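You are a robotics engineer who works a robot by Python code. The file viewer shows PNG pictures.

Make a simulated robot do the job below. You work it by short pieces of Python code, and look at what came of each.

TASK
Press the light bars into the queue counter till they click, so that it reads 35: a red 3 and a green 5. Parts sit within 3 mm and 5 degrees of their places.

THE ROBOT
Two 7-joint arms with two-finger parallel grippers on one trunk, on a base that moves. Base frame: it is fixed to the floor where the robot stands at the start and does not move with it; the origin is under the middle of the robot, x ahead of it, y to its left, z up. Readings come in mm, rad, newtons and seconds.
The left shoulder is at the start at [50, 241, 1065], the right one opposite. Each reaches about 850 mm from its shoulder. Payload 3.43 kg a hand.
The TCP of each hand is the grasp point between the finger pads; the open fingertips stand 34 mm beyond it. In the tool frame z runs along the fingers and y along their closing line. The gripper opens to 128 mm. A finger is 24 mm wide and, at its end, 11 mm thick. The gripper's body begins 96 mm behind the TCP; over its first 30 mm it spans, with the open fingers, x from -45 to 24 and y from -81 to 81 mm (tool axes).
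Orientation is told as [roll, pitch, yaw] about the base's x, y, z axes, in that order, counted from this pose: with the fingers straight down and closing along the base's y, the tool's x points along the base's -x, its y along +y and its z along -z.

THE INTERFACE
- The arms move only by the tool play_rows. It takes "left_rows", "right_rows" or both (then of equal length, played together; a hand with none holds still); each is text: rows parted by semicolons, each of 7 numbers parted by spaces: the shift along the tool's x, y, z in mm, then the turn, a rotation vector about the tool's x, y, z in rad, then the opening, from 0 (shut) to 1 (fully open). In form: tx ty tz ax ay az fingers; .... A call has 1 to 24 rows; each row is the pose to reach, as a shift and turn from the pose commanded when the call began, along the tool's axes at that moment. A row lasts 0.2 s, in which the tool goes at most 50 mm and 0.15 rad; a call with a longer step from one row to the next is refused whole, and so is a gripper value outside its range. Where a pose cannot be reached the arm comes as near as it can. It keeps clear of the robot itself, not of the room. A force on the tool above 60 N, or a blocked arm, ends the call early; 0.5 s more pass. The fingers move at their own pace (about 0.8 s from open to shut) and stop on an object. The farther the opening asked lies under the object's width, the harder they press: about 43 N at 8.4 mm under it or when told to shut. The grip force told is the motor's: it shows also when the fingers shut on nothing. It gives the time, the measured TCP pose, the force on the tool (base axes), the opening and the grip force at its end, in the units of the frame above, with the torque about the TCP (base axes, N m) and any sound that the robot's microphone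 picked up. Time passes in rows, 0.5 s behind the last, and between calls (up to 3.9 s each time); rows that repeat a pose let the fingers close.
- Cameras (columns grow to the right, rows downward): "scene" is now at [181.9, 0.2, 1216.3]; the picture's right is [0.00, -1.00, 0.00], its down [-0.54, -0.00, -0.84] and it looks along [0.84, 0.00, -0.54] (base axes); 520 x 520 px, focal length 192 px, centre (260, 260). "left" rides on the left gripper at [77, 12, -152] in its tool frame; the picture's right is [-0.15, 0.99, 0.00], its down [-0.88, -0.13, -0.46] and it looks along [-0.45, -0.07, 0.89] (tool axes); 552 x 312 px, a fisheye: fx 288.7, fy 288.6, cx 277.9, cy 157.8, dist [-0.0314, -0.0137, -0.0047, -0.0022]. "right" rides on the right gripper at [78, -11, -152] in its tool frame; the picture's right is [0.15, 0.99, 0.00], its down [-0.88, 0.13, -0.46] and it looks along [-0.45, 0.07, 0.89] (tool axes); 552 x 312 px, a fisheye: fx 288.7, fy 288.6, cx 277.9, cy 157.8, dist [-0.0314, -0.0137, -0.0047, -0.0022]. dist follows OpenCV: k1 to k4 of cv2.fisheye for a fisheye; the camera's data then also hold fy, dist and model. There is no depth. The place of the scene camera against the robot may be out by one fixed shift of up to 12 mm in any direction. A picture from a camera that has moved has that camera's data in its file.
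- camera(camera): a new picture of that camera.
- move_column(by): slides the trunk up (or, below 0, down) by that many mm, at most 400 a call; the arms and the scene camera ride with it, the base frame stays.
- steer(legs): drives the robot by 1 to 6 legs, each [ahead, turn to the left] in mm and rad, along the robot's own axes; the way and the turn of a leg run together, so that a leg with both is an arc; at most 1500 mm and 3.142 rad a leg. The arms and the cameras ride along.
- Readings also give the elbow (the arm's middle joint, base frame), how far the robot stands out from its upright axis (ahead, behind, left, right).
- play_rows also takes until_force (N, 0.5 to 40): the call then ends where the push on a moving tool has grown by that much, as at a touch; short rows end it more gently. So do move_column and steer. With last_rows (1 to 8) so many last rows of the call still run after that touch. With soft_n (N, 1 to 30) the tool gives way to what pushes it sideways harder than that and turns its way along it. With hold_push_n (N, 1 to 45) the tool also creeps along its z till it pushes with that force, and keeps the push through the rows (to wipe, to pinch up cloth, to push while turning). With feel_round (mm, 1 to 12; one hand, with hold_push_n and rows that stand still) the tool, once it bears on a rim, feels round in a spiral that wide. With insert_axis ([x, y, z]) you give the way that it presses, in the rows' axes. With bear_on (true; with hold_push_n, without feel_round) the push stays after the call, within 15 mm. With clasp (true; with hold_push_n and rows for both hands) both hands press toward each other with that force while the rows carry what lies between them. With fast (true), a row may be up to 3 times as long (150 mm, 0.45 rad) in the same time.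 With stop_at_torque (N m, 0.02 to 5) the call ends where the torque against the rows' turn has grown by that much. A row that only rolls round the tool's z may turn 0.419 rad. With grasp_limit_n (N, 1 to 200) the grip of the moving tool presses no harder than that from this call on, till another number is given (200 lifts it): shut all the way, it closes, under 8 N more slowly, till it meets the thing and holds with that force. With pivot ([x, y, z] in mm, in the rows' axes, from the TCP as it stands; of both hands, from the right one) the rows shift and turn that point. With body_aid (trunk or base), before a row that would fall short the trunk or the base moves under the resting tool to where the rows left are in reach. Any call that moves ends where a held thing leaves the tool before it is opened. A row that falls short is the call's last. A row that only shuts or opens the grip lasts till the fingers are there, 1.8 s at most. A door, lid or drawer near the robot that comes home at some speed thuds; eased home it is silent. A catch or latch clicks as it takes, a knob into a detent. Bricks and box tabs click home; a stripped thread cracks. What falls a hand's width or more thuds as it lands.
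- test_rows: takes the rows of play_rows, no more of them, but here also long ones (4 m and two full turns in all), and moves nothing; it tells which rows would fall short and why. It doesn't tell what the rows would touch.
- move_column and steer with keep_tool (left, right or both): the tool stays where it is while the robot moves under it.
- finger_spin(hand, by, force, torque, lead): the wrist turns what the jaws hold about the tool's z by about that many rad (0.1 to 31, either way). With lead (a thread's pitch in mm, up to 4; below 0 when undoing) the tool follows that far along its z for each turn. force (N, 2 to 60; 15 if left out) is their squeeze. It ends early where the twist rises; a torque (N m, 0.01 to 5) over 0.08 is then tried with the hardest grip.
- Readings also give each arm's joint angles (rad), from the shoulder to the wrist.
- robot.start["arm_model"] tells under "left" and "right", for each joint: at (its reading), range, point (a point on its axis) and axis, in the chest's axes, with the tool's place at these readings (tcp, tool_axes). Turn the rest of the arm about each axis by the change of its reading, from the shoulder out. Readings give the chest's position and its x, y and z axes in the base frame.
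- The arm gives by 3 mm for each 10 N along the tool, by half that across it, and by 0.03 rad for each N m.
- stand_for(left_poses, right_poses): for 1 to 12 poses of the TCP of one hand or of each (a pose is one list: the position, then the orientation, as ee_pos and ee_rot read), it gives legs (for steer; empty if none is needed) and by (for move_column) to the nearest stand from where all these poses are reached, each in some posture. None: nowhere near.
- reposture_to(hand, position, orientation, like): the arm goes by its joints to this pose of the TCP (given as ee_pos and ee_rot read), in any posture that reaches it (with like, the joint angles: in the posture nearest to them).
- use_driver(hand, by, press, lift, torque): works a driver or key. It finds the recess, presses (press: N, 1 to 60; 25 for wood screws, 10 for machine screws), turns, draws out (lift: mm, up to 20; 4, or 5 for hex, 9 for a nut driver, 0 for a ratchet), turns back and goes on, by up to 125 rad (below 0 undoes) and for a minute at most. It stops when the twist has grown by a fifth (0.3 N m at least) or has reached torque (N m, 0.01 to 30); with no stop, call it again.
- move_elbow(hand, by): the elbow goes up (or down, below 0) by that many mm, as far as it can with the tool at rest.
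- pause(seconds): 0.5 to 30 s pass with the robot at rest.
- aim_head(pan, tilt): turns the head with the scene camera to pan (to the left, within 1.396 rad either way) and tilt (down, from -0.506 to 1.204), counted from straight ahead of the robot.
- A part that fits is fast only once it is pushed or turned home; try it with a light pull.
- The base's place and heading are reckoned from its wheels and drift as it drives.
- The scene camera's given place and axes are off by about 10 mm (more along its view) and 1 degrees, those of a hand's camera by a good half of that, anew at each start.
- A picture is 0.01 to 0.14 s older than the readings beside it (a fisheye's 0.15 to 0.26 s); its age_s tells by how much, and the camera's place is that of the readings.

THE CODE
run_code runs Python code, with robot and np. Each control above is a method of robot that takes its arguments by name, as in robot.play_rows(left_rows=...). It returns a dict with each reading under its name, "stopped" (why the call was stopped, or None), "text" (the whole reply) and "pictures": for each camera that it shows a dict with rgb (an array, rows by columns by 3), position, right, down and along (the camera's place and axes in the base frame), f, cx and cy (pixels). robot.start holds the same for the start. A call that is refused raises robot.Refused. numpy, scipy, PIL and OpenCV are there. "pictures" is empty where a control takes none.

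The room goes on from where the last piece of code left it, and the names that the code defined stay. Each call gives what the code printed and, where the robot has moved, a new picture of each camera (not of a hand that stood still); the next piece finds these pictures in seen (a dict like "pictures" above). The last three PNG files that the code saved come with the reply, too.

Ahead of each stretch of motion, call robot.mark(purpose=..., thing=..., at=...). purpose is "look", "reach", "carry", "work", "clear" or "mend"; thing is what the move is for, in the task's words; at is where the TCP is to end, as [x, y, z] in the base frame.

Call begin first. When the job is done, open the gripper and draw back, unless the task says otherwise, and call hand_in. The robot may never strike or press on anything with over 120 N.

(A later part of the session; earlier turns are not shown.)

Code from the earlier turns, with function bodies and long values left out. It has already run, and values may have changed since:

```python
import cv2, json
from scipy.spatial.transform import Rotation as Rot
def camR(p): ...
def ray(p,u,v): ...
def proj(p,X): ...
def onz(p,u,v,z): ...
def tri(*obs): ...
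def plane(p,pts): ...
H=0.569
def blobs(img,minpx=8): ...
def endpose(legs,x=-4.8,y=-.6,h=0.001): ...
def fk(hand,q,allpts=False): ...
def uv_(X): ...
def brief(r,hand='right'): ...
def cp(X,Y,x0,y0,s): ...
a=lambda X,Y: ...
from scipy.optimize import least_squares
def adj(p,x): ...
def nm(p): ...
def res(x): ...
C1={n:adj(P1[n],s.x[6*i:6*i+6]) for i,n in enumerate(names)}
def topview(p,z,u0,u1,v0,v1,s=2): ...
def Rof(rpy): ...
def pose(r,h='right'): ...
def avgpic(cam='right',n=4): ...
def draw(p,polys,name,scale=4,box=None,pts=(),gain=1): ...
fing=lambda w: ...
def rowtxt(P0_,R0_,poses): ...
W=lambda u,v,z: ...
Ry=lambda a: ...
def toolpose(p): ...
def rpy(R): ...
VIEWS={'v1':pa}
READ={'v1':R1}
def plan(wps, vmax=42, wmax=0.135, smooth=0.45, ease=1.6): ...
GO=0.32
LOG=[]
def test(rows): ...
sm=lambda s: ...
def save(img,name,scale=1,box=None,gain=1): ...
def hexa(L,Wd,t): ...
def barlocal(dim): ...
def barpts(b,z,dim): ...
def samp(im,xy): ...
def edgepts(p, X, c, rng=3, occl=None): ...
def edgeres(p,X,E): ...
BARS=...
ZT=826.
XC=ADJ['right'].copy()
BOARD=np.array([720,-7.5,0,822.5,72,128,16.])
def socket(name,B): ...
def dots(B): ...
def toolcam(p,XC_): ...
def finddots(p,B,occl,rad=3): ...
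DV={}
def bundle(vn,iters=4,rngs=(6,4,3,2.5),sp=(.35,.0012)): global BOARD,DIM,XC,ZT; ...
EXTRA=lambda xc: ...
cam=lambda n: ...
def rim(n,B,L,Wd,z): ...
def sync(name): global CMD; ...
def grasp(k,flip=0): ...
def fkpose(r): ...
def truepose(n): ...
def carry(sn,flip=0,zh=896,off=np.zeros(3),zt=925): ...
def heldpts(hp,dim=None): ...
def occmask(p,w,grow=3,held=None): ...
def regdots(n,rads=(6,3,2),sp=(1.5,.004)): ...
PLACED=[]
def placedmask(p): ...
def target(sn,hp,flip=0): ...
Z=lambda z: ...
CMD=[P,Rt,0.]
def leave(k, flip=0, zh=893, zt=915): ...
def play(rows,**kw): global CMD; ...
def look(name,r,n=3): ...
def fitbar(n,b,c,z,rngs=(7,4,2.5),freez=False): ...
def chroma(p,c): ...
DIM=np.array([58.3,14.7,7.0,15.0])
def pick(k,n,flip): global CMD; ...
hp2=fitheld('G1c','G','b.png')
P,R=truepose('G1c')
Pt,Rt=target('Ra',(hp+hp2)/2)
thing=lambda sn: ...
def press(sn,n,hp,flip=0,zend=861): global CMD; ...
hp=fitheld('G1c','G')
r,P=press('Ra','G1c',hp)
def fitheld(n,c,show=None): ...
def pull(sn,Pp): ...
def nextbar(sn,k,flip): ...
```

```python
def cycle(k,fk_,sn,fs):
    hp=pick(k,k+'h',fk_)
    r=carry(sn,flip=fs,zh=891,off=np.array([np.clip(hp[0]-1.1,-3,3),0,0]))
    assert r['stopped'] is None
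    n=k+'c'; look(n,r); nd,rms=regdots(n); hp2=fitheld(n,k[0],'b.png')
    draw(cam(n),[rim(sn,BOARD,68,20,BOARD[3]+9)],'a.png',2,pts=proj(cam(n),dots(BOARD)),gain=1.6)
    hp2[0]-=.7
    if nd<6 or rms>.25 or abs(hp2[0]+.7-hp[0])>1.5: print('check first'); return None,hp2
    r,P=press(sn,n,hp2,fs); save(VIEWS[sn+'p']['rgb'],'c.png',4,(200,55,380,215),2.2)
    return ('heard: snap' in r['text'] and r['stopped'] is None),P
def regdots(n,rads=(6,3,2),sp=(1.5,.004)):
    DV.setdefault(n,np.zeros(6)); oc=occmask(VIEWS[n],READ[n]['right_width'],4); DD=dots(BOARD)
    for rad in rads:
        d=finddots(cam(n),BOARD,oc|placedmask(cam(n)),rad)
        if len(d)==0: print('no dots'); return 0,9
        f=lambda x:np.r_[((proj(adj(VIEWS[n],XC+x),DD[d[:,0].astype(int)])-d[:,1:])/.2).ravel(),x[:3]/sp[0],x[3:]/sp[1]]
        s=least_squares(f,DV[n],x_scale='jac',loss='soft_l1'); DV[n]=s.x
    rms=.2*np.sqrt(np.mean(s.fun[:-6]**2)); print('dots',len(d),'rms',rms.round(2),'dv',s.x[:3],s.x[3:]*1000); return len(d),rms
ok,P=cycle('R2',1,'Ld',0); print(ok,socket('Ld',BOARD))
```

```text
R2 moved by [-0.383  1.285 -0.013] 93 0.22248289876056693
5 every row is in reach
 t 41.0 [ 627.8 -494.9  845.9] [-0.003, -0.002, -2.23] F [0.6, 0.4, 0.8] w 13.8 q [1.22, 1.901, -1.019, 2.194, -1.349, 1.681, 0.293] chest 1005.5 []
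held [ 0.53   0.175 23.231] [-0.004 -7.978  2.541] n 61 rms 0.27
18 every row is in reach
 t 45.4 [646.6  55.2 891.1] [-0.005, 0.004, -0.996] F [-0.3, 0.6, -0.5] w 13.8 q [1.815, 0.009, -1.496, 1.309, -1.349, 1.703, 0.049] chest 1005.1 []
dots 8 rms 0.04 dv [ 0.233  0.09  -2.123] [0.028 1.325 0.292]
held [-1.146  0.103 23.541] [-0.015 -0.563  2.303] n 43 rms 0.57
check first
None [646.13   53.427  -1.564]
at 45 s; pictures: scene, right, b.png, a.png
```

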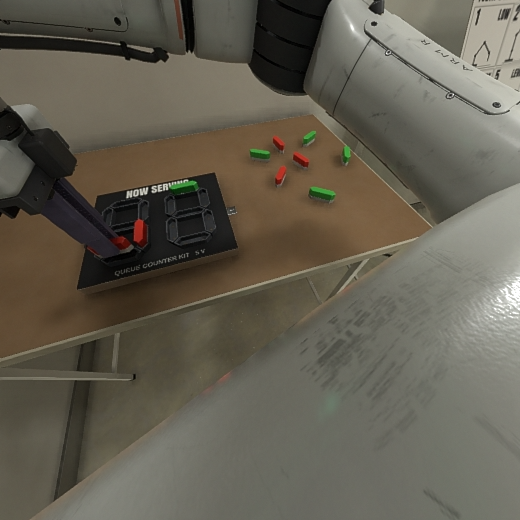

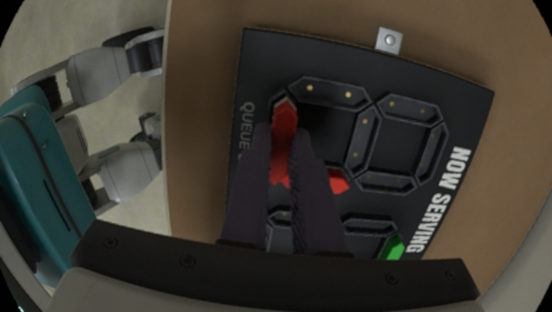

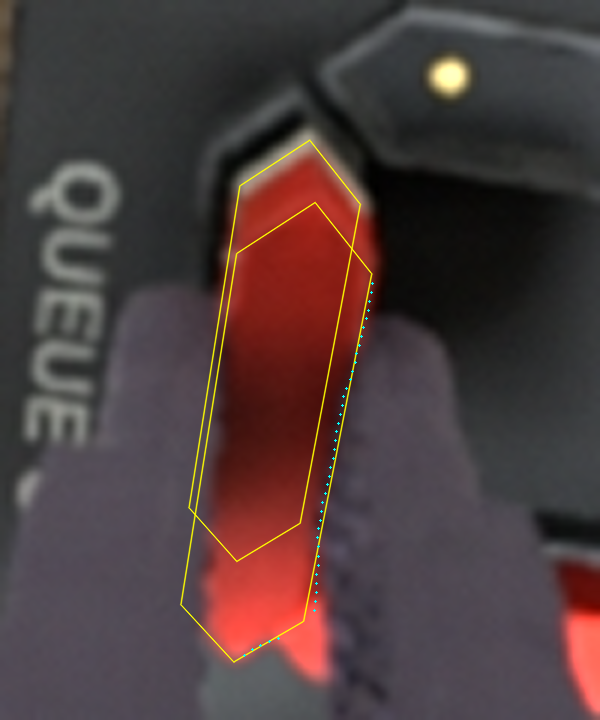

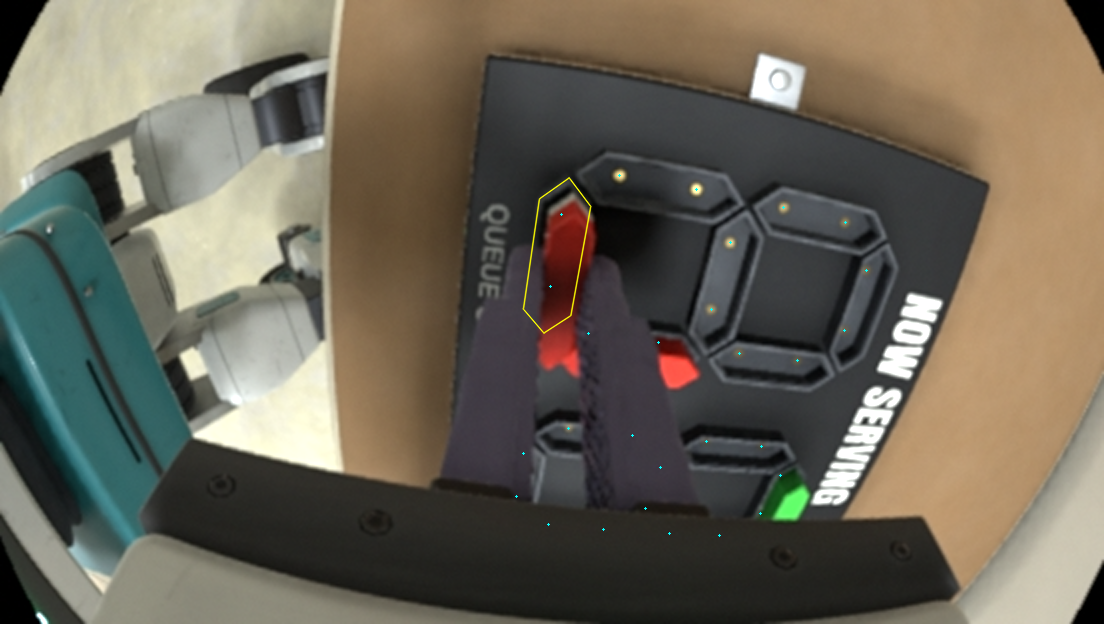

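```python
hp=np.array([-.2,0,23.5,0,0,.003])
r,P=press('Ld','R2c',hp,0); save(VIEWS['Ldp']['rgb'],'c.png',4,(200,55,380,215),2.2)
ok='heard: snap' in r['text'] and r['stopped'] is None
if ok and pull('Ld',P): nextbar('Ld','G2',1)
```

```text
from [647.6  56.  892.4] to [646.1  53.6   0. ] yaw -0.9966197177922738 -0.9932947892851869
 t 48.0 [645.7  50.4 870. ] [-0.003, 0.008, -0.999] F [-0.8, -1.1, 21.5] w 13.8 q [1.778, 0.024, -1.517, 1.351, -1.375, 1.667, 0.066] chest 1005.9 ['heard: snap']
dots 8 rms 0.04 dv [ 0.628 -0.988  0.489] [ 1.979  0.783 -2.143]
pressed [646.3  53.4 869.1] [-0.003  0.009 -0.996]
 t 48.9 [646.   50.5 870.2] [-0.009, 0.004, -0.999] F [-3.0, 0.0, -4.7] w 13.8 q [1.782, 0.024, -1.515, 1.347, -1.37, 1.672, 0.065] chest 1004.9 []
dots 8 rms 0.05 dv [ 1.249  0.163 -0.007] [ 1.91   1.65  -0.244]
pulled [646.5  53.5 869.2]
 t 50.1 [646.1  50.5 870.3] [-0.009, 0.004, -0.999] F [-0.3, 0.3, 0.4] w 40.9 q [1.78, 0.024, -1.515, 1.346, -1.37, 1.672, 0.065] chest 1005.2 []
13 every row is in reach
 t 53.2 [ 703.3 -374.8  881.3] [-0.003, 0.0, -1.722] F [-0.3, -0.5, 0.1] w 40.9 q [1.796, 1.335, -1.447, 2.007, -1.368, 1.857, 0.154] chest 1004.9 []
(array([ 703.946, -369.923,    0.855,  820.152]), 95, np.float64(0.43260827581792327)) [ 705.419 -372.309    0.855]
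at 53 s; pictures: scene, right, c.png
```

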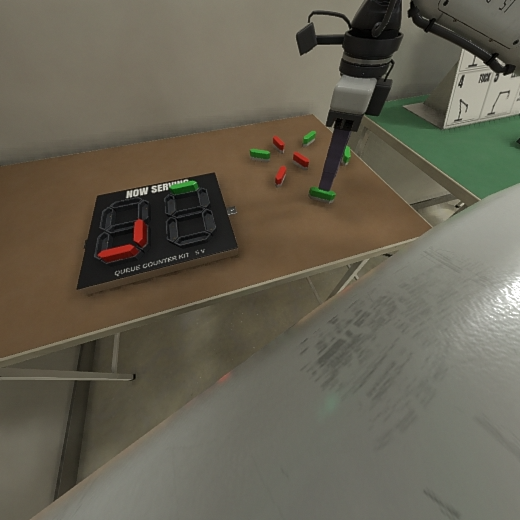

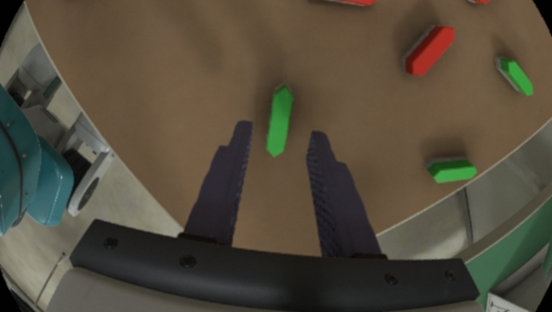

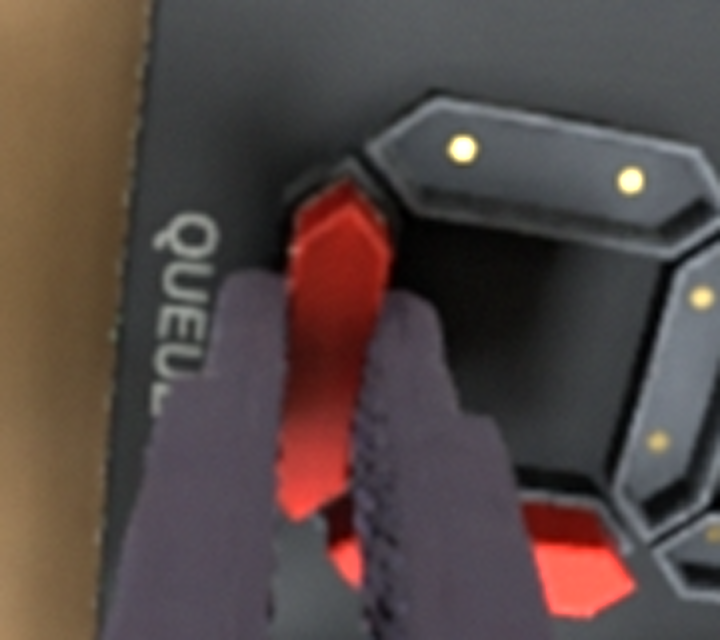

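```python
def cycle(k,fk_,sn,fs):
    global HPL
    hp=pick(k,k+'h',fk_); HPL=hp.copy(); HPL[0]-=1.0
    r=carry(sn,flip=fs,zh=890,off=np.array([np.clip(HPL[0],-3,3),0,0]))
    assert r['stopped'] is None
    n=k+'c'; look(n,r); nd,rms=regdots(n); hp2=fitheld(n,k[0],'b.png')
    draw(cam(n),[rim(sn,BOARD,68,20,BOARD[3]+9)],'a.png',2,pts=proj(cam(n),dots(BOARD)),gain=1.6)
    if nd<5 or rms>.25 or abs(hp2[0]-hp[0])>2: print('check first'); return None,None
    r,P=press(sn,n,HPL,fs); save(VIEWS[sn+'p']['rgb'],'c.png',4,(200,55,380,215),2.2)
    return ('heard: snap' in r['text'] and r['stopped'] is None),P
ok,P=cycle('G2',1,'Rg',0); print(ok,socket('Rg',BOARD))
if ok and pull('Rg',P): nextbar('Rg','R3',0)
```

```text
G2 moved by [-1.473  2.385 -0.   ] 95 0.43260827581792327
5 every row is in reach
 t 54.9 [ 705.5 -371.9  845.4] [-0.003, -0.002, -1.722] F [-0.2, 0.7, 0.5] w 13.8 q [1.723, 1.354, -1.48, 2.042, -1.428, 1.77, 0.152] chest 1004.8 []
held [ 0.925 -0.212 23.476] [ 0.019 -5.451  3.869] n 60 rms 0.3
12 every row is in reach
 t 57.8 [720.6 -74.9 890.9] [-0.002, 0.001, -0.997] F [0.2, 0.1, 1.0] w 13.8 q [1.824, 0.408, -1.531, 1.525, -1.34, 1.719, -0.138] chest 1004.9 []
dots 10 rms 0.11 dv [ 0.46   1.519 -1.172] [-1.259  2.228 -0.979]
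held [ 1.03  -0.003 23.355] [ 0.022 -6.189  4.079] n 51 rms 0.42
from [721.9 -73.8 892.3] to [719.5 -72.4   0. ] yaw -0.9931001133079282 -0.9928602511275186
 t 60.2 [718.8 -72.4 870.9] [0.002, -0.001, -0.995] F [1.4, -2.6, 19.7] w 13.8 q [1.787, 0.414, -1.546, 1.559, -1.374, 1.682, -0.119] chest 1006.0 ['heard: snap']
dots 10 rms 0.12 dv [ 0.939 -0.476  0.724] [ 0.06   3.6   -0.691]
pressed [718.9 -71.9 870.4] [ 0.004  0.002 -0.995]
True [719.281 -72.503  -1.564]
 t 61.0 [719.  -72.3 871. ] [-0.007, -0.002, -0.994] F [-0.2, 0.0, -4.1] w 13.8 q [1.791, 0.412, -1.545, 1.553, -1.367, 1.689, -0.12] chest 1004.8 []
dots 10 rms 0.16 dv [ 0.889 -0.099 -0.209] [0.902 5.507 1.303]
pulled [719.1 -71.8 870.3]
 t 62.2 [719.  -72.3 871.3] [-0.005, -0.002, -0.994] F [0.7, 0.6, -0.4] w 40.8 q [1.789, 0.412, -1.545, 1.555, -1.368, 1.688, -0.12] chest 1005.2 []
10 every row is in reach
 t 64.6 [ 799.2 -307.1  881.8] [0.0, 0.002, -0.068] F [-0.5, 0.0, 1.0] w 40.8 q [1.761, 0.979, -1.478, 1.599, -1.454, 1.817, -1.569] chest 1004.0 []
(array([ 799.64 , -305.32 ,   -0.633,  820.152]), 93, np.float64(0.3144789619797123)) [ 801.36  -305.355   -0.632]
at 65 s; pictures: scene, right, b.png, a.png, c.png
```

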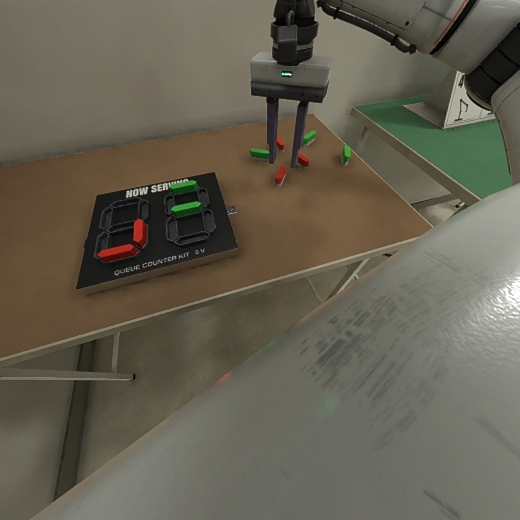

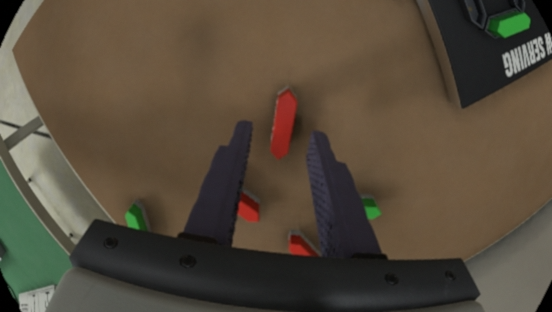

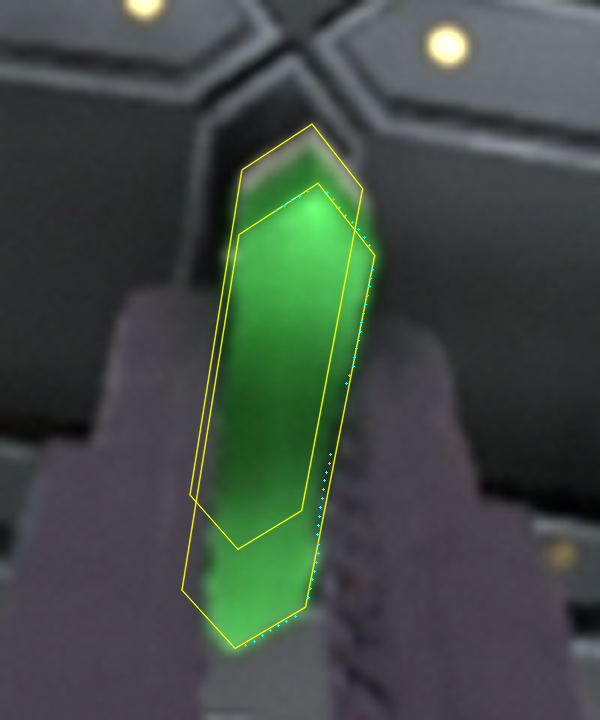

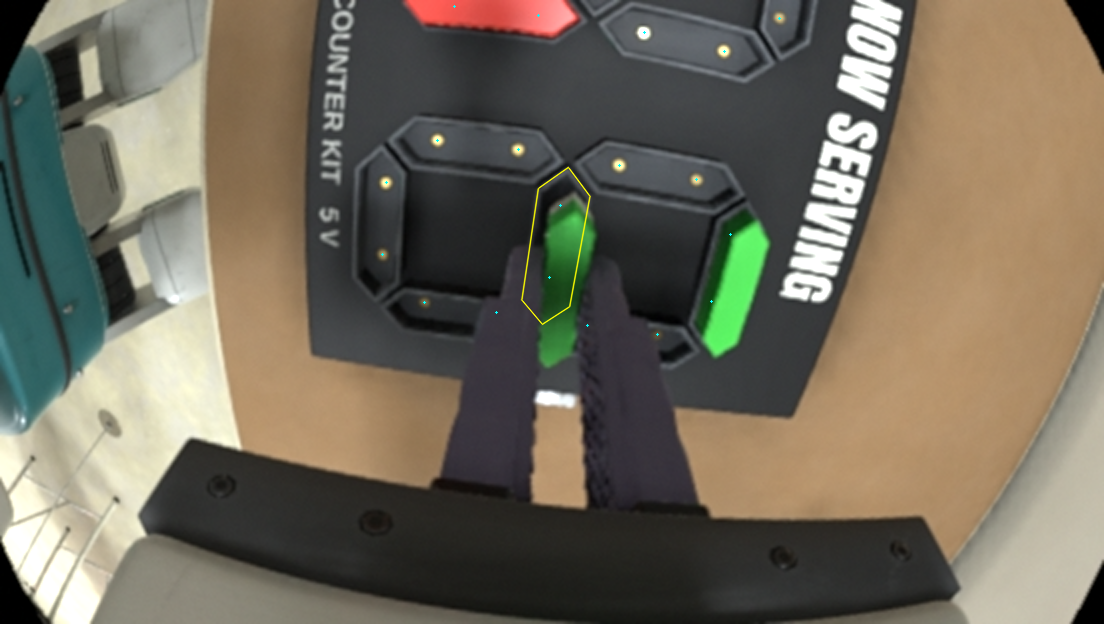

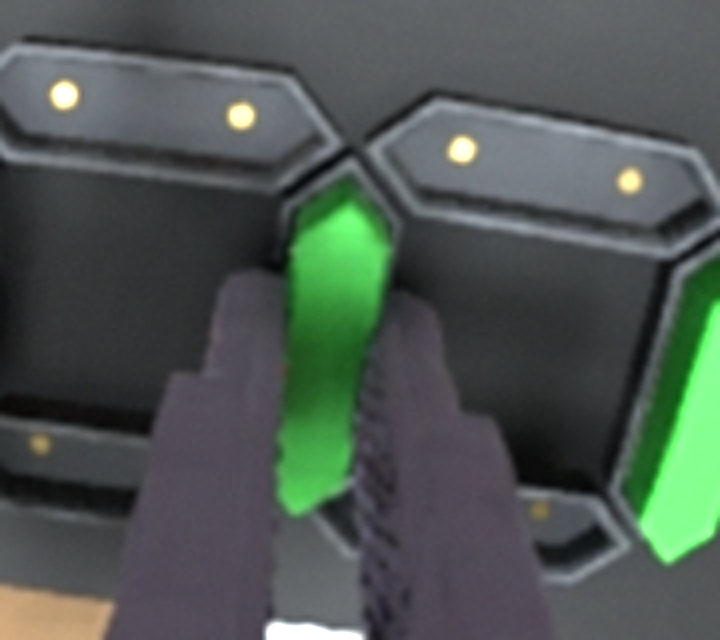

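```python
for k,fl in (('G5',0),('G3',1),('R4',1),('R5',1),('G4',0)):
    b=BARS[k]; Rn=Ry(H+b[2]+fl*np.pi); print(k,b,end=' '); test([(W(b[0],b[1],915),Rn,GO),(W(b[0],b[1],844),Rn,GO)])
for sn,fl in (('Lg',0),('La',0),('Lb',1)):
    b=socket(sn,BOARD); Rn=Ry(H+b[2]+fl*np.pi); print(sn,end=' '); test([(W(b[0],b[1],915),Rn,GO),(W(b[0],b[1],862),Rn,GO)])
ok,P=cycle('R3',0,'Lg',0); print(ok,socket('Lg',BOARD))
if ok: ok=pull('Lg',P); print(ok)
```

```text
G5 [ 832.618 -509.652   -0.485] 2 every row is in reach
G3 [ 911.702 -283.876    0.962] 2 every row is in reach
R4 [ 849.687 -381.213    0.329] 2 every row is in reach
R5 [ 949.656 -353.183    0.125] 2 every row is in reach
G4 [ 949.915 -451.903   -0.989] 2 every row is in reach
Lg 2 every row is in reach
La 2 every row is in reach
Lb 2 every row is in reach
R3 moved by [-1.72   0.034 -0.002] 93 0.3144789619797123
5 every row is in reach
 t 66.4 [ 801.1 -303.8  844.2] [-0.004, 0.0, -0.066] F [-0.7, 0.1, 0.2] w 13.7 q [1.691, 0.991, -1.497, 1.627, -1.492, 1.742, -1.562] chest 1004.0 []
held [-0.499  0.216 23.068] [ -0.091 -10.085   1.604] n 61 rms 0.27
13 every row is in reach
 t 69.5 [721.1  57.8 891. ] [-0.003, 0.003, -0.997] F [-0.8, 0.7, -0.6] w 13.8 q [1.836, -0.044, -1.587, 0.993, -1.33, 1.689, -0.227] chest 1004.5 []
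dots 7 rms 0.06 dv [ 1.338 -0.253 -1.454] [0.4   0.047 0.468]
held [-1.699  0.067 23.428] [ 0.005 -3.625  2.686] n 46 rms 0.27
from [721.6  58.7 891. ] to [718.2  55.4   0. ] yaw -0.9958361812547364 -0.9939927618930222
 t 71.9 [716.9  52.5 869.8] [0.0, 0.005, -0.994] F [-0.3, -1.2, 17.8] w 13.8 q [1.803, -0.016, -1.6, 1.061, -1.349, 1.651, -0.195] chest 1004.5 ['heard: snap']
dots 7 rms 0.04 dv [2.024 0.508 1.513] [-1.168  1.019  0.177]
pressed [718.3  55.4 869.2] [ 0.002  0.006 -0.995]
True [718.396  53.933  -1.564]
 t 72.8 [717.   52.7 869.8] [-0.002, 0.001, -0.996] F [-0.9, -0.1, -3.6] w 13.8 q [1.806, -0.017, -1.6, 1.058, -1.346, 1.656, -0.195] chest 1005.4 []
dots 7 rms 0.06 dv [ 1.147 -0.706  0.265] [0.148 3.032 0.327]
pulled [718.4  55.5 869.3]
True
at 73 s; pictures: scene, right, b.png, a.png, c.png
```

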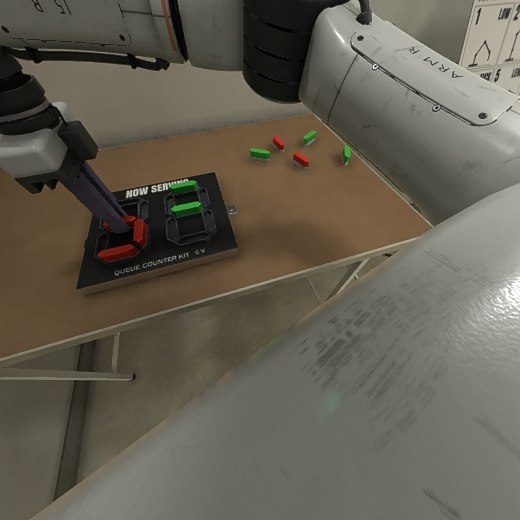

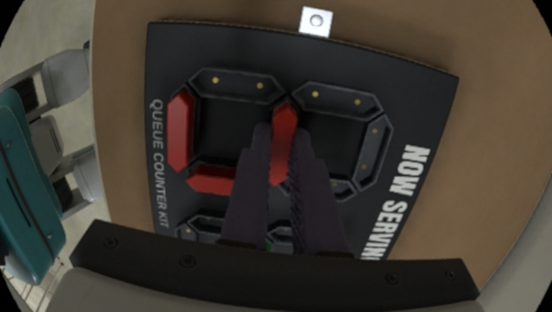

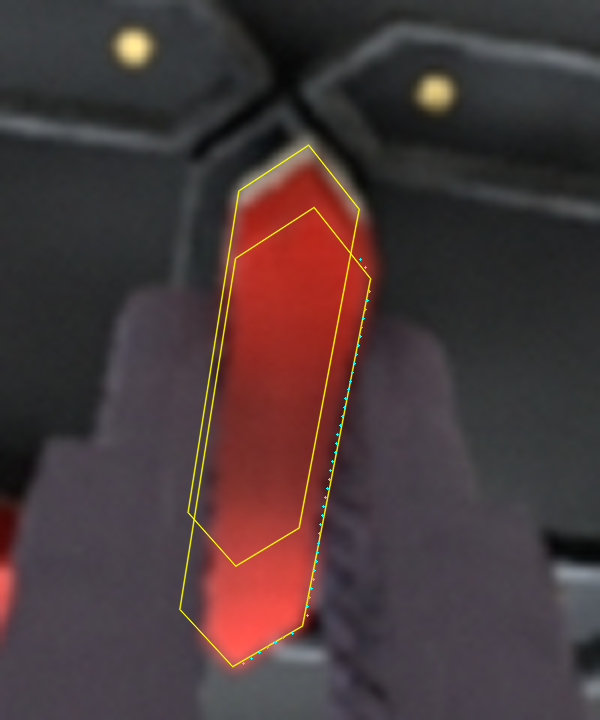

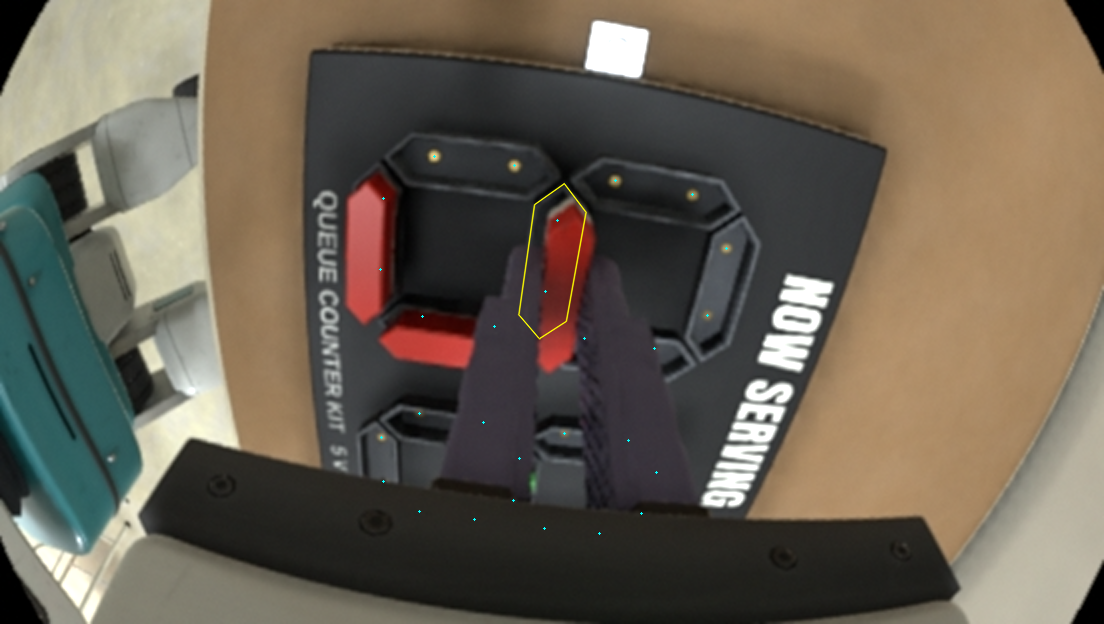

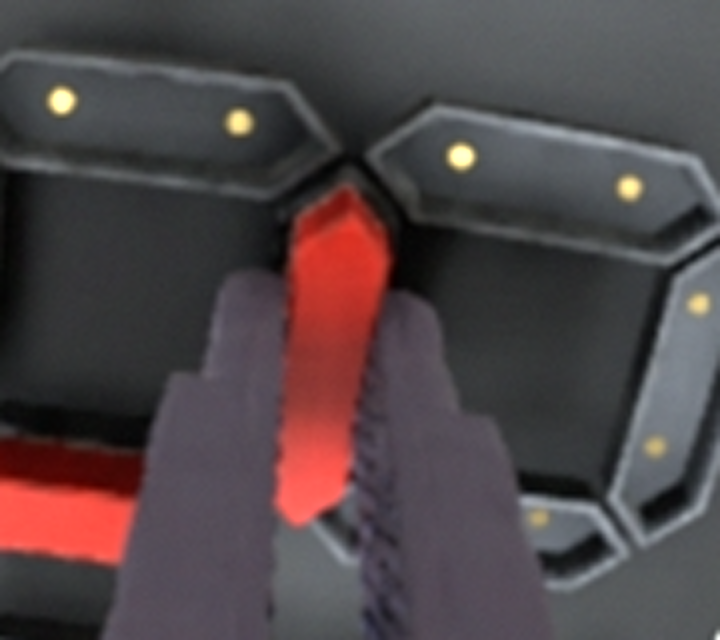

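```python
for uv in [(432,147),(487,136),(395,125),(347,126)]: print(uv_(onz(C1['scene'],*uv,797)))
PLACED.append('Lg')
robot.mark(purpose='clear',thing='red light bar',at=(CMD[0]+Z(55)).tolist())
r=play([(CMD[0],CMD[1],GO)]); look('Lgo',r,2)
r=robot.move_column(by=55); brief(r); look('up',r,2); regdots('up'); P,R=truepose('up'); print(uv_(P),uv_(CMD[0]))
CMD[0]=P
def tobar(k,flip):
    b=BARS[k]; Rn=Ry(H+b[2]+flip*np.pi)
    rows=plan([tuple(CMD),(W(b[0],b[1],912),Rn,GO),(W(b[0],b[1],882),Rn,GO)])
    if test(rows):
        robot.mark(purpose='reach',thing=('red' if k[0]=='R' else 'green')+' light bar',at=W(b[0],b[1],ZT+24).tolist())
        r=play(rows); look(k+'h',r); print(fitbar(k+'h',b,k[0],ZT),b)
if r['stopped'] is None: tobar('G5',0)
```

```text
[ 884.2 -920.1  797. ]
[  880.2 -1166.3   797. ]
[1065.  -904.4  797. ]
[1121.4 -719.8  797. ]
 t 74.0 [717.1  52.7 870. ] [-0.002, 0.001, -0.996] F [-0.1, 0.1, -0.1] w 40.6 q [1.805, -0.017, -1.6, 1.058, -1.346, 1.655, -0.197] chest 1005.6 []
t 75.3 stopped None
   right_ee_pos [575.9, 432.4, 923.6]
   right_ee_rot [-0.002, 0.001, -0.996]
   right_ft_force [-0.4, 0.3, 0.5]
   right_moment [0.0, 0.02, 0.01]
   right_width 40.6
   right_grasp_force 0.1
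   right_joint angles [1.805, -0.017, -1.599, 1.058, -1.347, 1.656, -0.197]
   right_elbow [668.5, 145.0, 1130.8]
   chest position [277.0, 19.6, 1058.8]
dots 7 rms 0.05 dv [ 1.395 -0.384  0.61 ] [ 0.457  2.16  -1.227]
[718.4  55.4 924.1] [718.2  55.4 872.4]
16 every row is in reach
 t 78.9 [ 829.6 -511.6  881.4] [-0.002, 0.003, 0.083] F [0.0, 0.4, -0.5] w 40.6 q [1.78, 1.293, -1.646, 1.36, -1.541, 1.707, -2.29] chest 1056.7 []
(array([ 833.761, -508.582,   -0.486,  820.152]), 92, np.float64(0.3196097281565127)) [ 832.618 -509.652   -0.485]
at 79 s; pictures: scene, right, left
```

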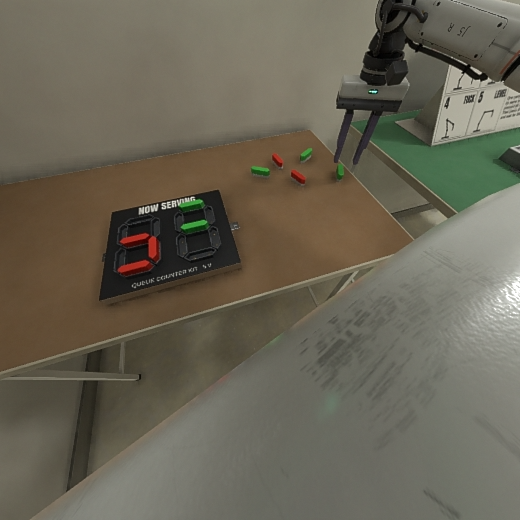

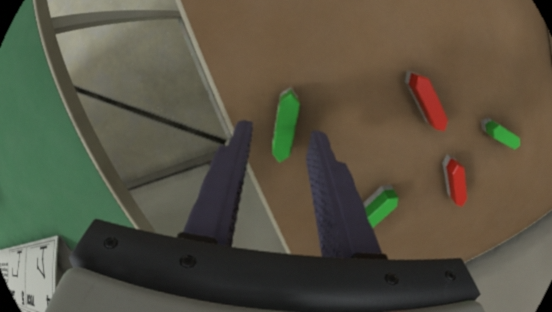

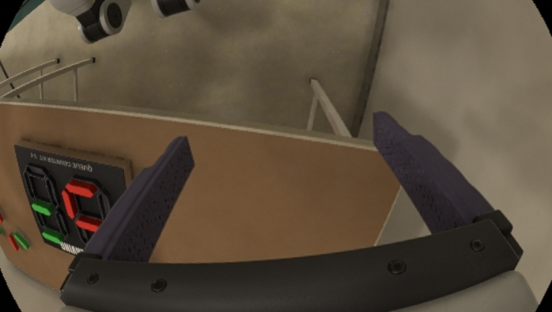

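```python
for k in ('R4','R5','G3','G4'): print(k,BARS[k],fitbar('G5h',BARS[k],k[0],ZT))
ok,P=cycle('G5',0,'Rf',0); print(ok,socket('Rf',BOARD))
if ok and pull('Rf',P): nextbar('Rf','R4',1)
```

```text
R4 [ 849.687 -381.213    0.329] (array([ 850.088, -380.044,    0.336,  820.152]), 83, np.float64(0.2852588720418201))
R5 [ 949.656 -353.183    0.125] (array([ 950.244, -351.98 ,    0.15 ,  820.152]), 60, np.float64(0.16347906529884754))
G3 [ 911.702 -283.876    0.962] (array([ 911.846, -283.304,    0.962,  820.152]), 50, np.float64(0.13813633880157017))
G4 [ 949.915 -451.903   -0.989] (array([ 950.234, -450.376,   -0.98 ,  820.152]), 27, np.float64(0.10463662192562914))
G5 moved by [ 1.143  1.07  -0.001] 92 0.3196097281565127
5 every row is in reach
 t 81.0 [ 833.  -509.4  845.3] [-0.002, 0.002, 0.083] F [0.0, -0.2, 0.7] w 13.7 q [1.702, 1.292, -1.665, 1.361, -1.543, 1.609, -2.286] chest 1056.7 []
held [ 1.664 -0.172 23.476] [-0.031 -3.533  4.144] n 56 rms 0.28
16 every row is in reach
 t 84.6 [756.6 -37.6 892. ] [0.0, -0.001, 0.57] F [-0.5, 0.5, 0.2] w 13.7 q [1.71, 0.276, -1.564, 1.307, -1.452, 1.648, -1.806] chest 1059.4 []
dots 9 rms 0.08 dv [-1.056  2.141 -2.531] [-0.194 -2.052 -2.379]
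held [ 1.707 -0.088 23.412] [ 0.015 -5.525  3.92 ] n 44 rms 0.33
from [756.9 -36.3 894.7] to [755.8 -35.9   0. ] yaw 0.572973468846242 0.5780737308608977
 t 87.0 [756.  -36.5 870.8] [0.006, -0.004, 0.577] F [2.6, -2.1, 21.8] w 13.7 q [1.674, 0.283, -1.58, 1.326, -1.482, 1.609, -1.805] chest 1059.8 ['heard: snap']
dots 9 rms 0.07 dv [-0.131  0.955  2.534] [ 0.635 -0.354 -0.797]
pressed [756.  -36.3 869.6] [ 0.002 -0.003  0.579]
True [755.161 -36.118   0.007]
 t 87.8 [756.1 -36.4 870.8] [0.002, -0.002, 0.578] F [1.6, 0.6, 2.7] w 13.7 q [1.688, 0.283, -1.6, 1.33, -1.464, 1.599, -1.805] chest 1060.0 []
dots 9 rms 0.06 dv [-0.732  0.902  0.589] [ 0.016 -0.547 -0.455]
pulled [756.1 -36.3 869.6]
at 88 s; pictures: scene, right, b.png, a.png, c.png
```

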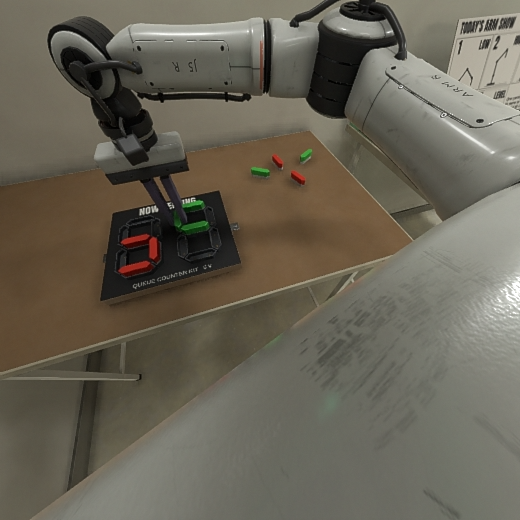

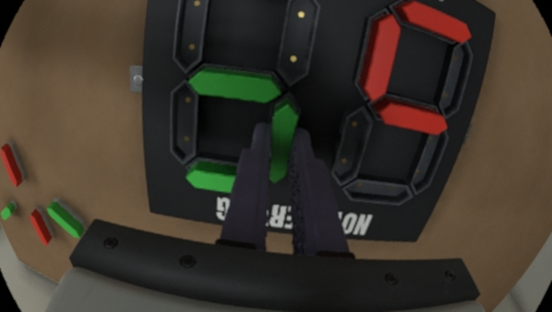

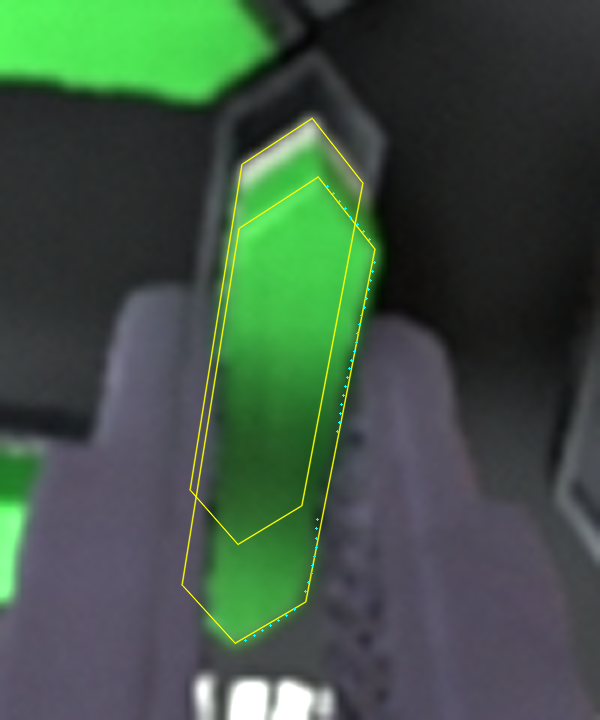

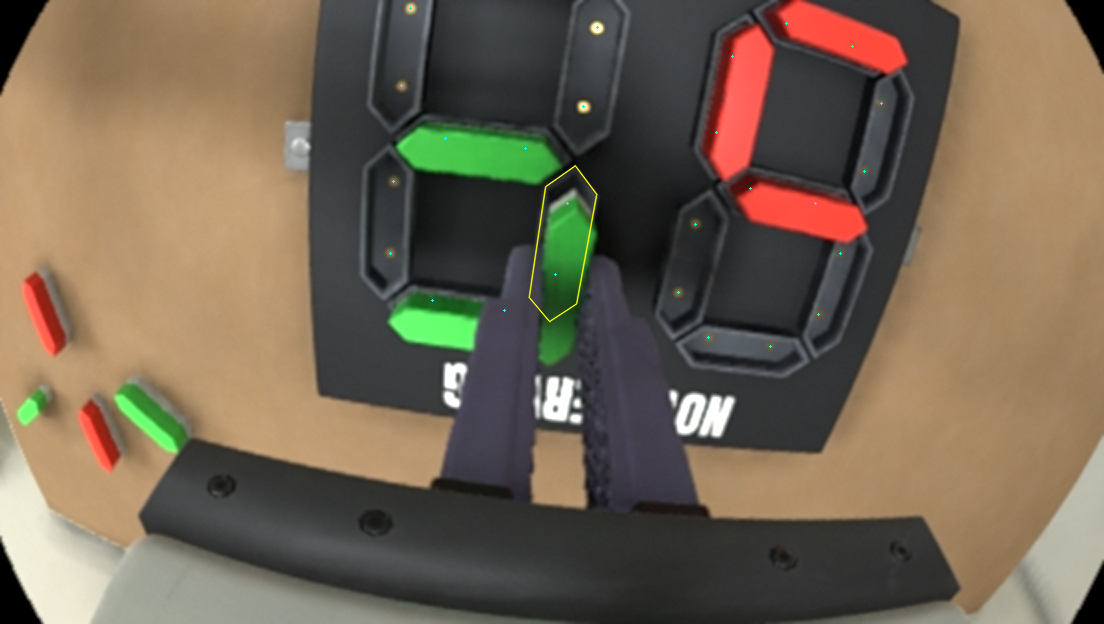

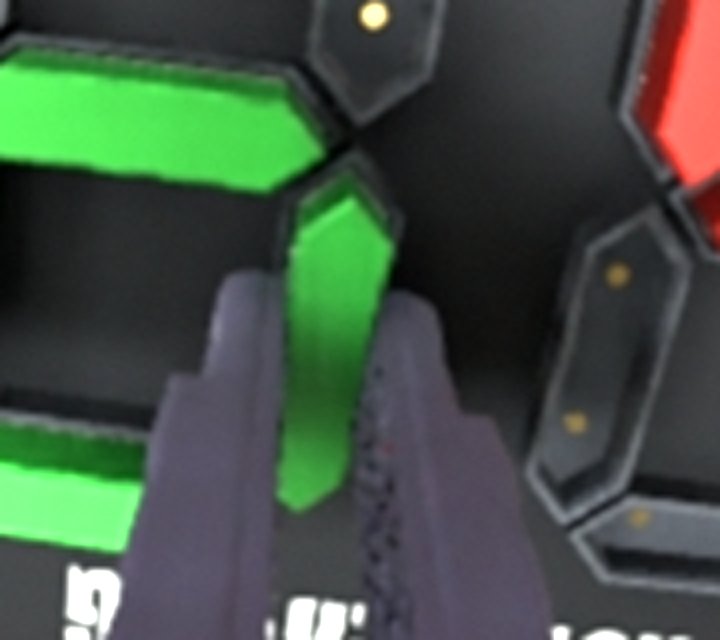

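```python
def pull(sn,Pp):
    robot.mark(purpose='work',thing=thing(sn),at=Pp.tolist())
    for i in range(2):
        F=LOG[-1]['right_ft_force'][2]; Pc=CMD[0].copy(); up=(F+5)/1.85
        r=play([(Pc+Z(up*f),CMD[1],0.) for f in ((.4,.8,1) if up>6 else (1,))]); look(sn+'u',r,2); regdots(sn+'u'); P,R=truepose(sn+'u'); print('pulled',uv_(P))
        if P[2]-Pp[2]>1.0: return False
        if r['right_ft_force'][2]<-2.5: return True
    return False
if pull('Rf',P): nextbar('Rf','R4',1)
```

```text
t 88.3 [756.  -36.4 871. ] [-0.001, -0.002, 0.581] F [1.4, 1.6, -4.3] w 13.7 q [1.689, 0.283, -1.6, 1.332, -1.463, 1.6, -1.803] chest 1060.1 []
dots 9 rms 0.07 dv [-0.644  0.694  0.577] [-0.952 -0.931  0.045]
pulled [756.1 -36.3 869.7]
 t 89.2 [755.9 -36.3 871.2] [0.001, -0.001, 0.581] F [-0.4, 0.6, -0.5] w 40.6 q [1.688, 0.283, -1.599, 1.328, -1.463, 1.6, -1.806] chest 1060.3 []
24 every row is in reach
 t 94.4 [ 850.4 -381.2  877.5] [-0.004, 0.001, -2.245] F [0.5, 0.4, 0.3] w 40.6 q [1.798, 1.049, -1.73, 1.401, -1.463, 1.625, 0.318] chest 1059.3 []
(array([ 849.257, -379.995,    0.333,  820.152]), 93, np.float64(0.24471584873507304)) [ 849.687 -381.213    0.329]
at 94 s; pictures: scene, right
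```

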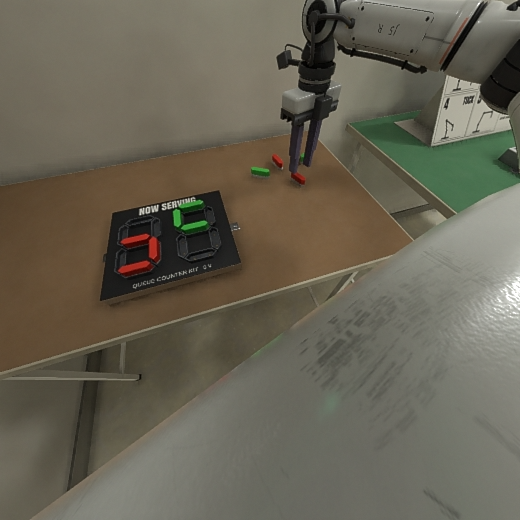

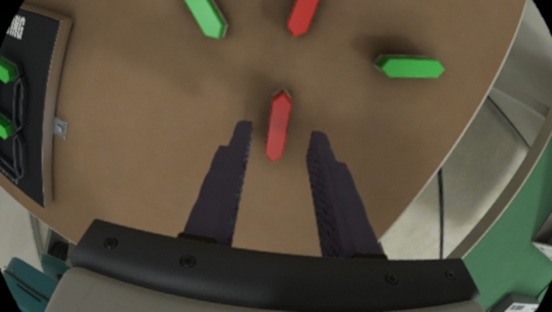

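```python
BARS['R5']=np.array([950.2,-352.3,0.148]); BARS['G4']=fitbar('R4h',BARS['G4'],'G',ZT)[0][:3]; print(BARS['G4'])
ok,P=cycle('R4',1,'Lb',1); print(ok,socket('Lb',BOARD))
if ok and pull('Lb',P): nextbar('Lb','R5',1)
```

```text
[ 948.672 -451.643   -1.   ]
R4 moved by [-0.43   1.218  0.004] 93 0.24471584873507304
5 every row is in reach
 t 96.4 [ 847.6 -380.2  843.3] [-0.005, 0.001, -2.235] F [0.1, -0.1, 0.1] w 13.7 q [1.733, 1.059, -1.742, 1.426, -1.485, 1.552, 0.321] chest 1059.3 []
held [-0.228  0.299 23.   ] [ -0.097 -10.684   1.885] n 46 rms 0.32
14 every row is in reach
 t 99.6 [755.2  17.3 889.5] [-0.002, -0.006, -2.56] F [-0.1, -0.5, 0.2] w 13.7 q [1.763, 0.091, -1.674, 1.094, -1.354, 1.581, 1.283] chest 1060.4 []
dots 5 rms 0.05 dv [ 0.085 -1.334 -3.193] [ 0.461 -0.613  0.009]
held [-1.684  0.338 23.316] [-0.02  -4.287  1.05 ] n 26 rms 0.39
from [758.2  18.4 892.7] to [756.   18.4   0. ] yaw -2.5597620497116926 -2.5646487546850247
 t 102.2 [751.1  17.4 870.9] [-0.006, -0.001, -2.568] F [-0.1, -1.9, 21.7] w 13.7 q [1.731, 0.094, -1.691, 1.119, -1.379, 1.545, 1.306] chest 1060.0 ['heard: snap']
dots 5 rms 0.07 dv [ 1.121 -2.185 -1.208] [ 1.691  2.202 -0.828]
pressed [755.2  18.1 869.2] [-0.003  0.004 -2.566]
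True [754.782  18.053   0.007]
 t 103.1 [751.1  17.5 871. ] [-0.003, -0.001, -2.569] F [1.5, 1.4, -6.2] w 13.7 q [1.737, 0.096, -1.691, 1.126, -1.377, 1.548, 1.312] chest 1059.5 []
dots 5 rms 0.05 dv [ 0.754 -2.454 -0.737] [ 2.223  1.732 -0.902]
pulled [755.4  18.2 869.5]
 t 104.3 [751.1  17.6 871.3] [-0.003, 0.001, -2.567] F [0.2, 0.6, 0.6] w 41.0 q [1.735, 0.094, -1.691, 1.122, -1.377, 1.548, 1.311] chest 1059.9 []
13 every row is in reach
 t 107.3 [ 944.4 -351.9  876.7] [-0.004, -0.004, -2.429] F [0.7, -0.6, 0.1] w 41.0 q [1.705, 0.654, -1.682, 0.709, -1.473, 1.635, 0.208] chest 1059.9 []
(array([ 949.01 , -350.358,    0.141,  820.152]), 97, np.float64(0.254501390964167)) [ 950.2   -352.3      0.148]
at 107 s; pictures: scene, right, b.png, a.png, c.png
```

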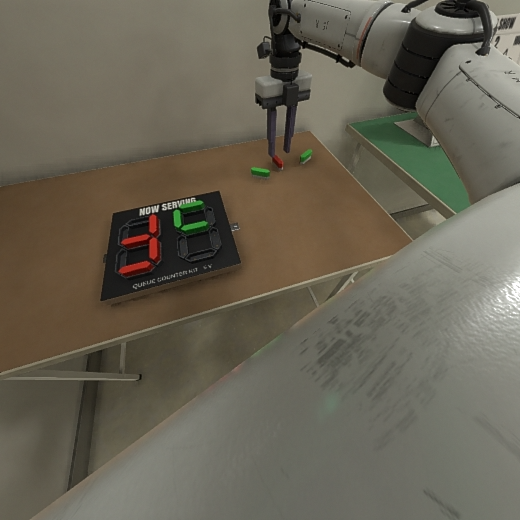

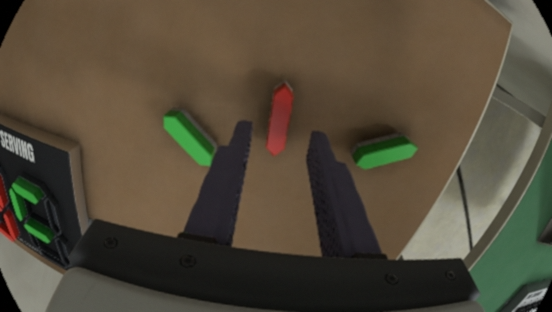

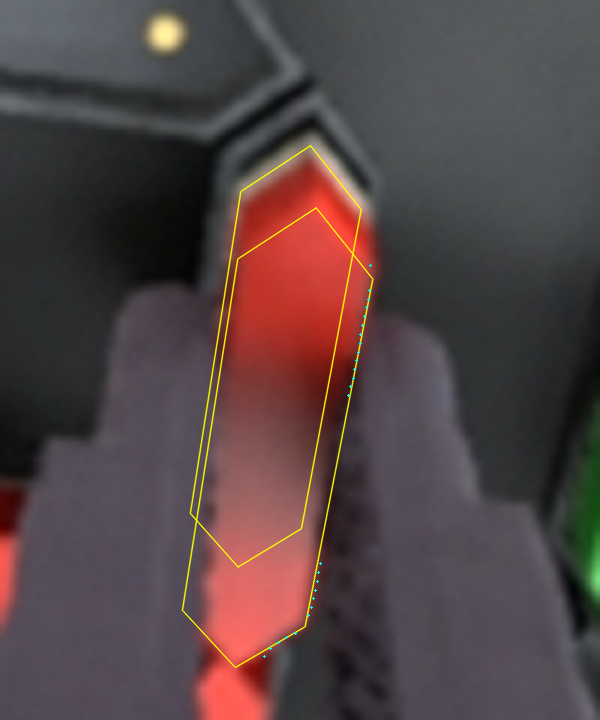

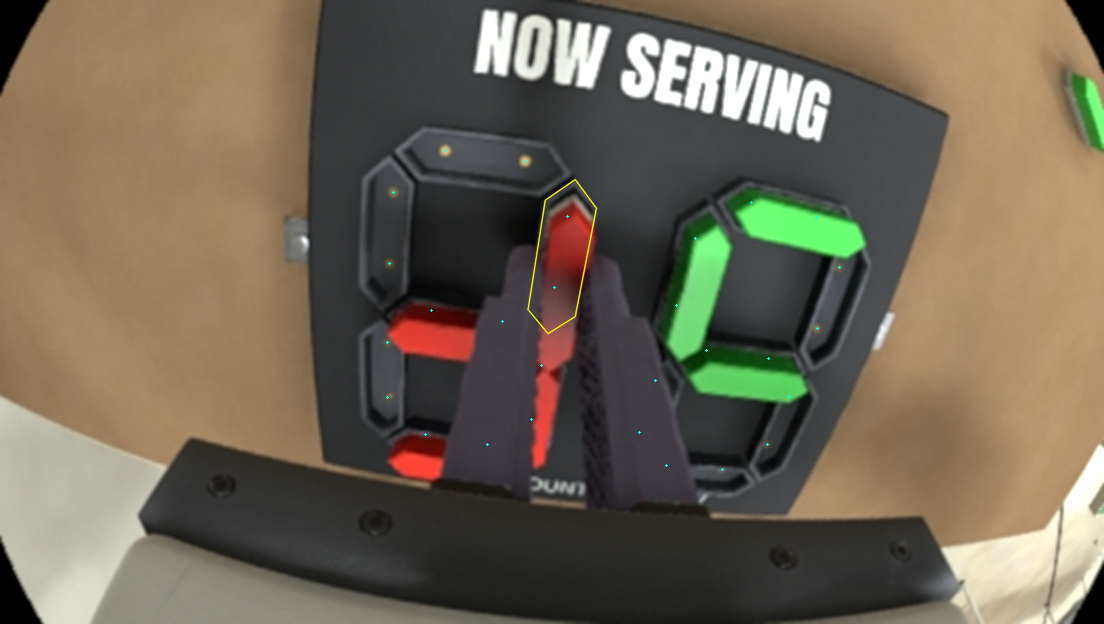

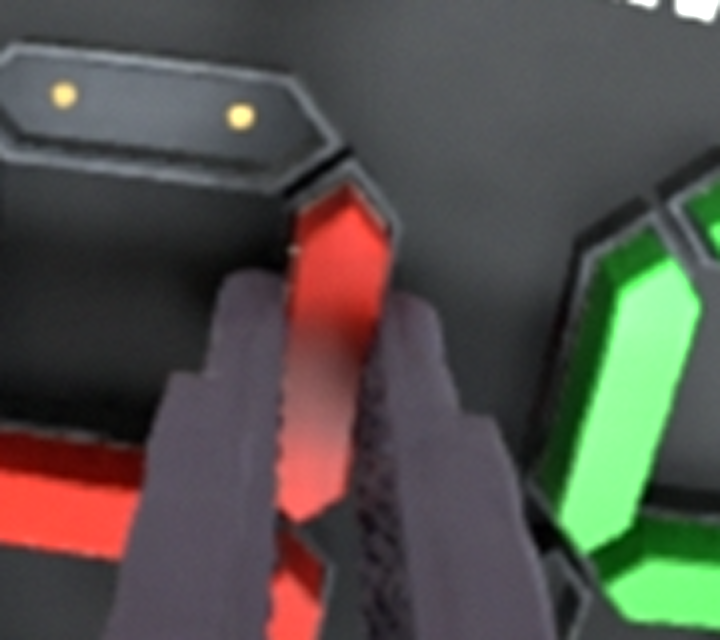

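```python
def cycle(k,fk_,sn,fs):
    global HPL
    hp=pick(k,k+'h',fk_); HPL=hp.copy(); HPL[0]-=0.9
    r=carry(sn,flip=fs,zh=889,off=np.array([np.clip(HPL[0],-3,3),0,0]))
    assert r['stopped'] is None
    n=k+'c'; look(n,r); nd,rms=regdots(n,(7,3,2)); hp2=fitheld(n,k[0],'b.png')
    draw(cam(n),[rim(sn,BOARD,68,20,BOARD[3]+9)],'a.png',2,pts=proj(cam(n),dots(BOARD)),gain=1.6)
    if nd<4 or rms>.25 or abs(hp2[0]-hp[0])>2: print('check first'); return None,None
    r,P=press(sn,n,HPL,fs); save(VIEWS[sn+'p']['rgb'],'c.png',4,(200,55,380,215),2.2)
    return ('heard: snap' in r['text'] and r['stopped'] is None),P
ok,P=cycle('R5',1,'La',0); print(ok,socket('La',BOARD))
if ok and pull('La',P): nextbar('La','G3',1)
```

```text
R5 moved by [-1.19   1.942 -0.007] 97 0.254501390964167
5 every row is in reach
 t 109.3 [ 949.2 -351.5  845.5] [-0.005, -0.005, -2.437] F [-0.6, -0.7, -0.5] w 13.6 q [1.648, 0.635, -1.682, 0.677, -1.475, 1.581, 0.204] chest 1059.9 []
held [-0.56   0.411 23.363] [ 0.057 -1.533  5.923] n 41 rms 0.37
15 every row is in reach
 t 112.7 [791.3  56.6 891.7] [-0.006, 0.001, -0.996] F [-0.4, 0.8, -0.8] w 13.6 q [1.712, -0.162, -1.616, 0.59, -1.431, 1.651, -0.52] chest 1059.2 []
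dots 5 rms 0.06 dv [ 1.811  0.857 -1.926] [-0.31   0.778  0.292]
held [-1.019 -0.074 23.488] [ 0.012 -3.53   3.106] n 47 rms 0.35
from [792.8  58.5 894.5] to [790.2  55.9   0. ] yaw -0.9965717501395881 -0.991833042294059
 t 115.2 [788.6  54.  870.7] [0.006, 0.006, -0.995] F [-0.7, 1.0, 23.7] w 13.6 q [1.679, -0.124, -1.628, 0.674, -1.449, 1.604, -0.48] chest 1059.8 ['heard: snap']
dots 4 rms 0.05 dv [ 2.796 -1.368 -1.626] [ 2.417  1.755 -2.809]
pressed [790.4  55.9 871.2] [ 0.006  0.009 -0.995]
True [790.661  54.439  -1.564]
 t 116.1 [789.1  54.  871. ] [-0.007, 0.004, -0.997] F [-3.9, 0.5, -6.0] w 13.6 q [1.681, -0.126, -1.625, 0.663, -1.442, 1.614, -0.487] chest 1059.2 []
dots 4 rms 0.04 dv [ 2.019 -0.714  1.147] [0.535 2.128 1.359]
pulled [790.9  55.9 870.6]
 t 117.0 [789.7  53.8 870.9] [-0.008, 0.004, -0.997] F [0.7, 0.2, -0.1] w 41.0 q [1.679, -0.129, -1.625, 0.656, -1.442, 1.614, -0.49] chest 1060.4 []
12 every row is in reach
 t 119.9 [ 910.8 -287.   878.4] [-0.004, -0.001, -1.612] F [0.5, 0.5, 0.2] w 41.0 q [1.702, 0.677, -1.637, 0.998, -1.491, 1.641, -0.34] chest 1060.4 []
(array([ 908.701, -283.465,    0.96 ,  820.151]), 95, np.float64(0.5284115856625)) [ 911.702 -283.876    0.962]
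at 120 s; pictures: scene, right, b.png, a.png, c.png
```

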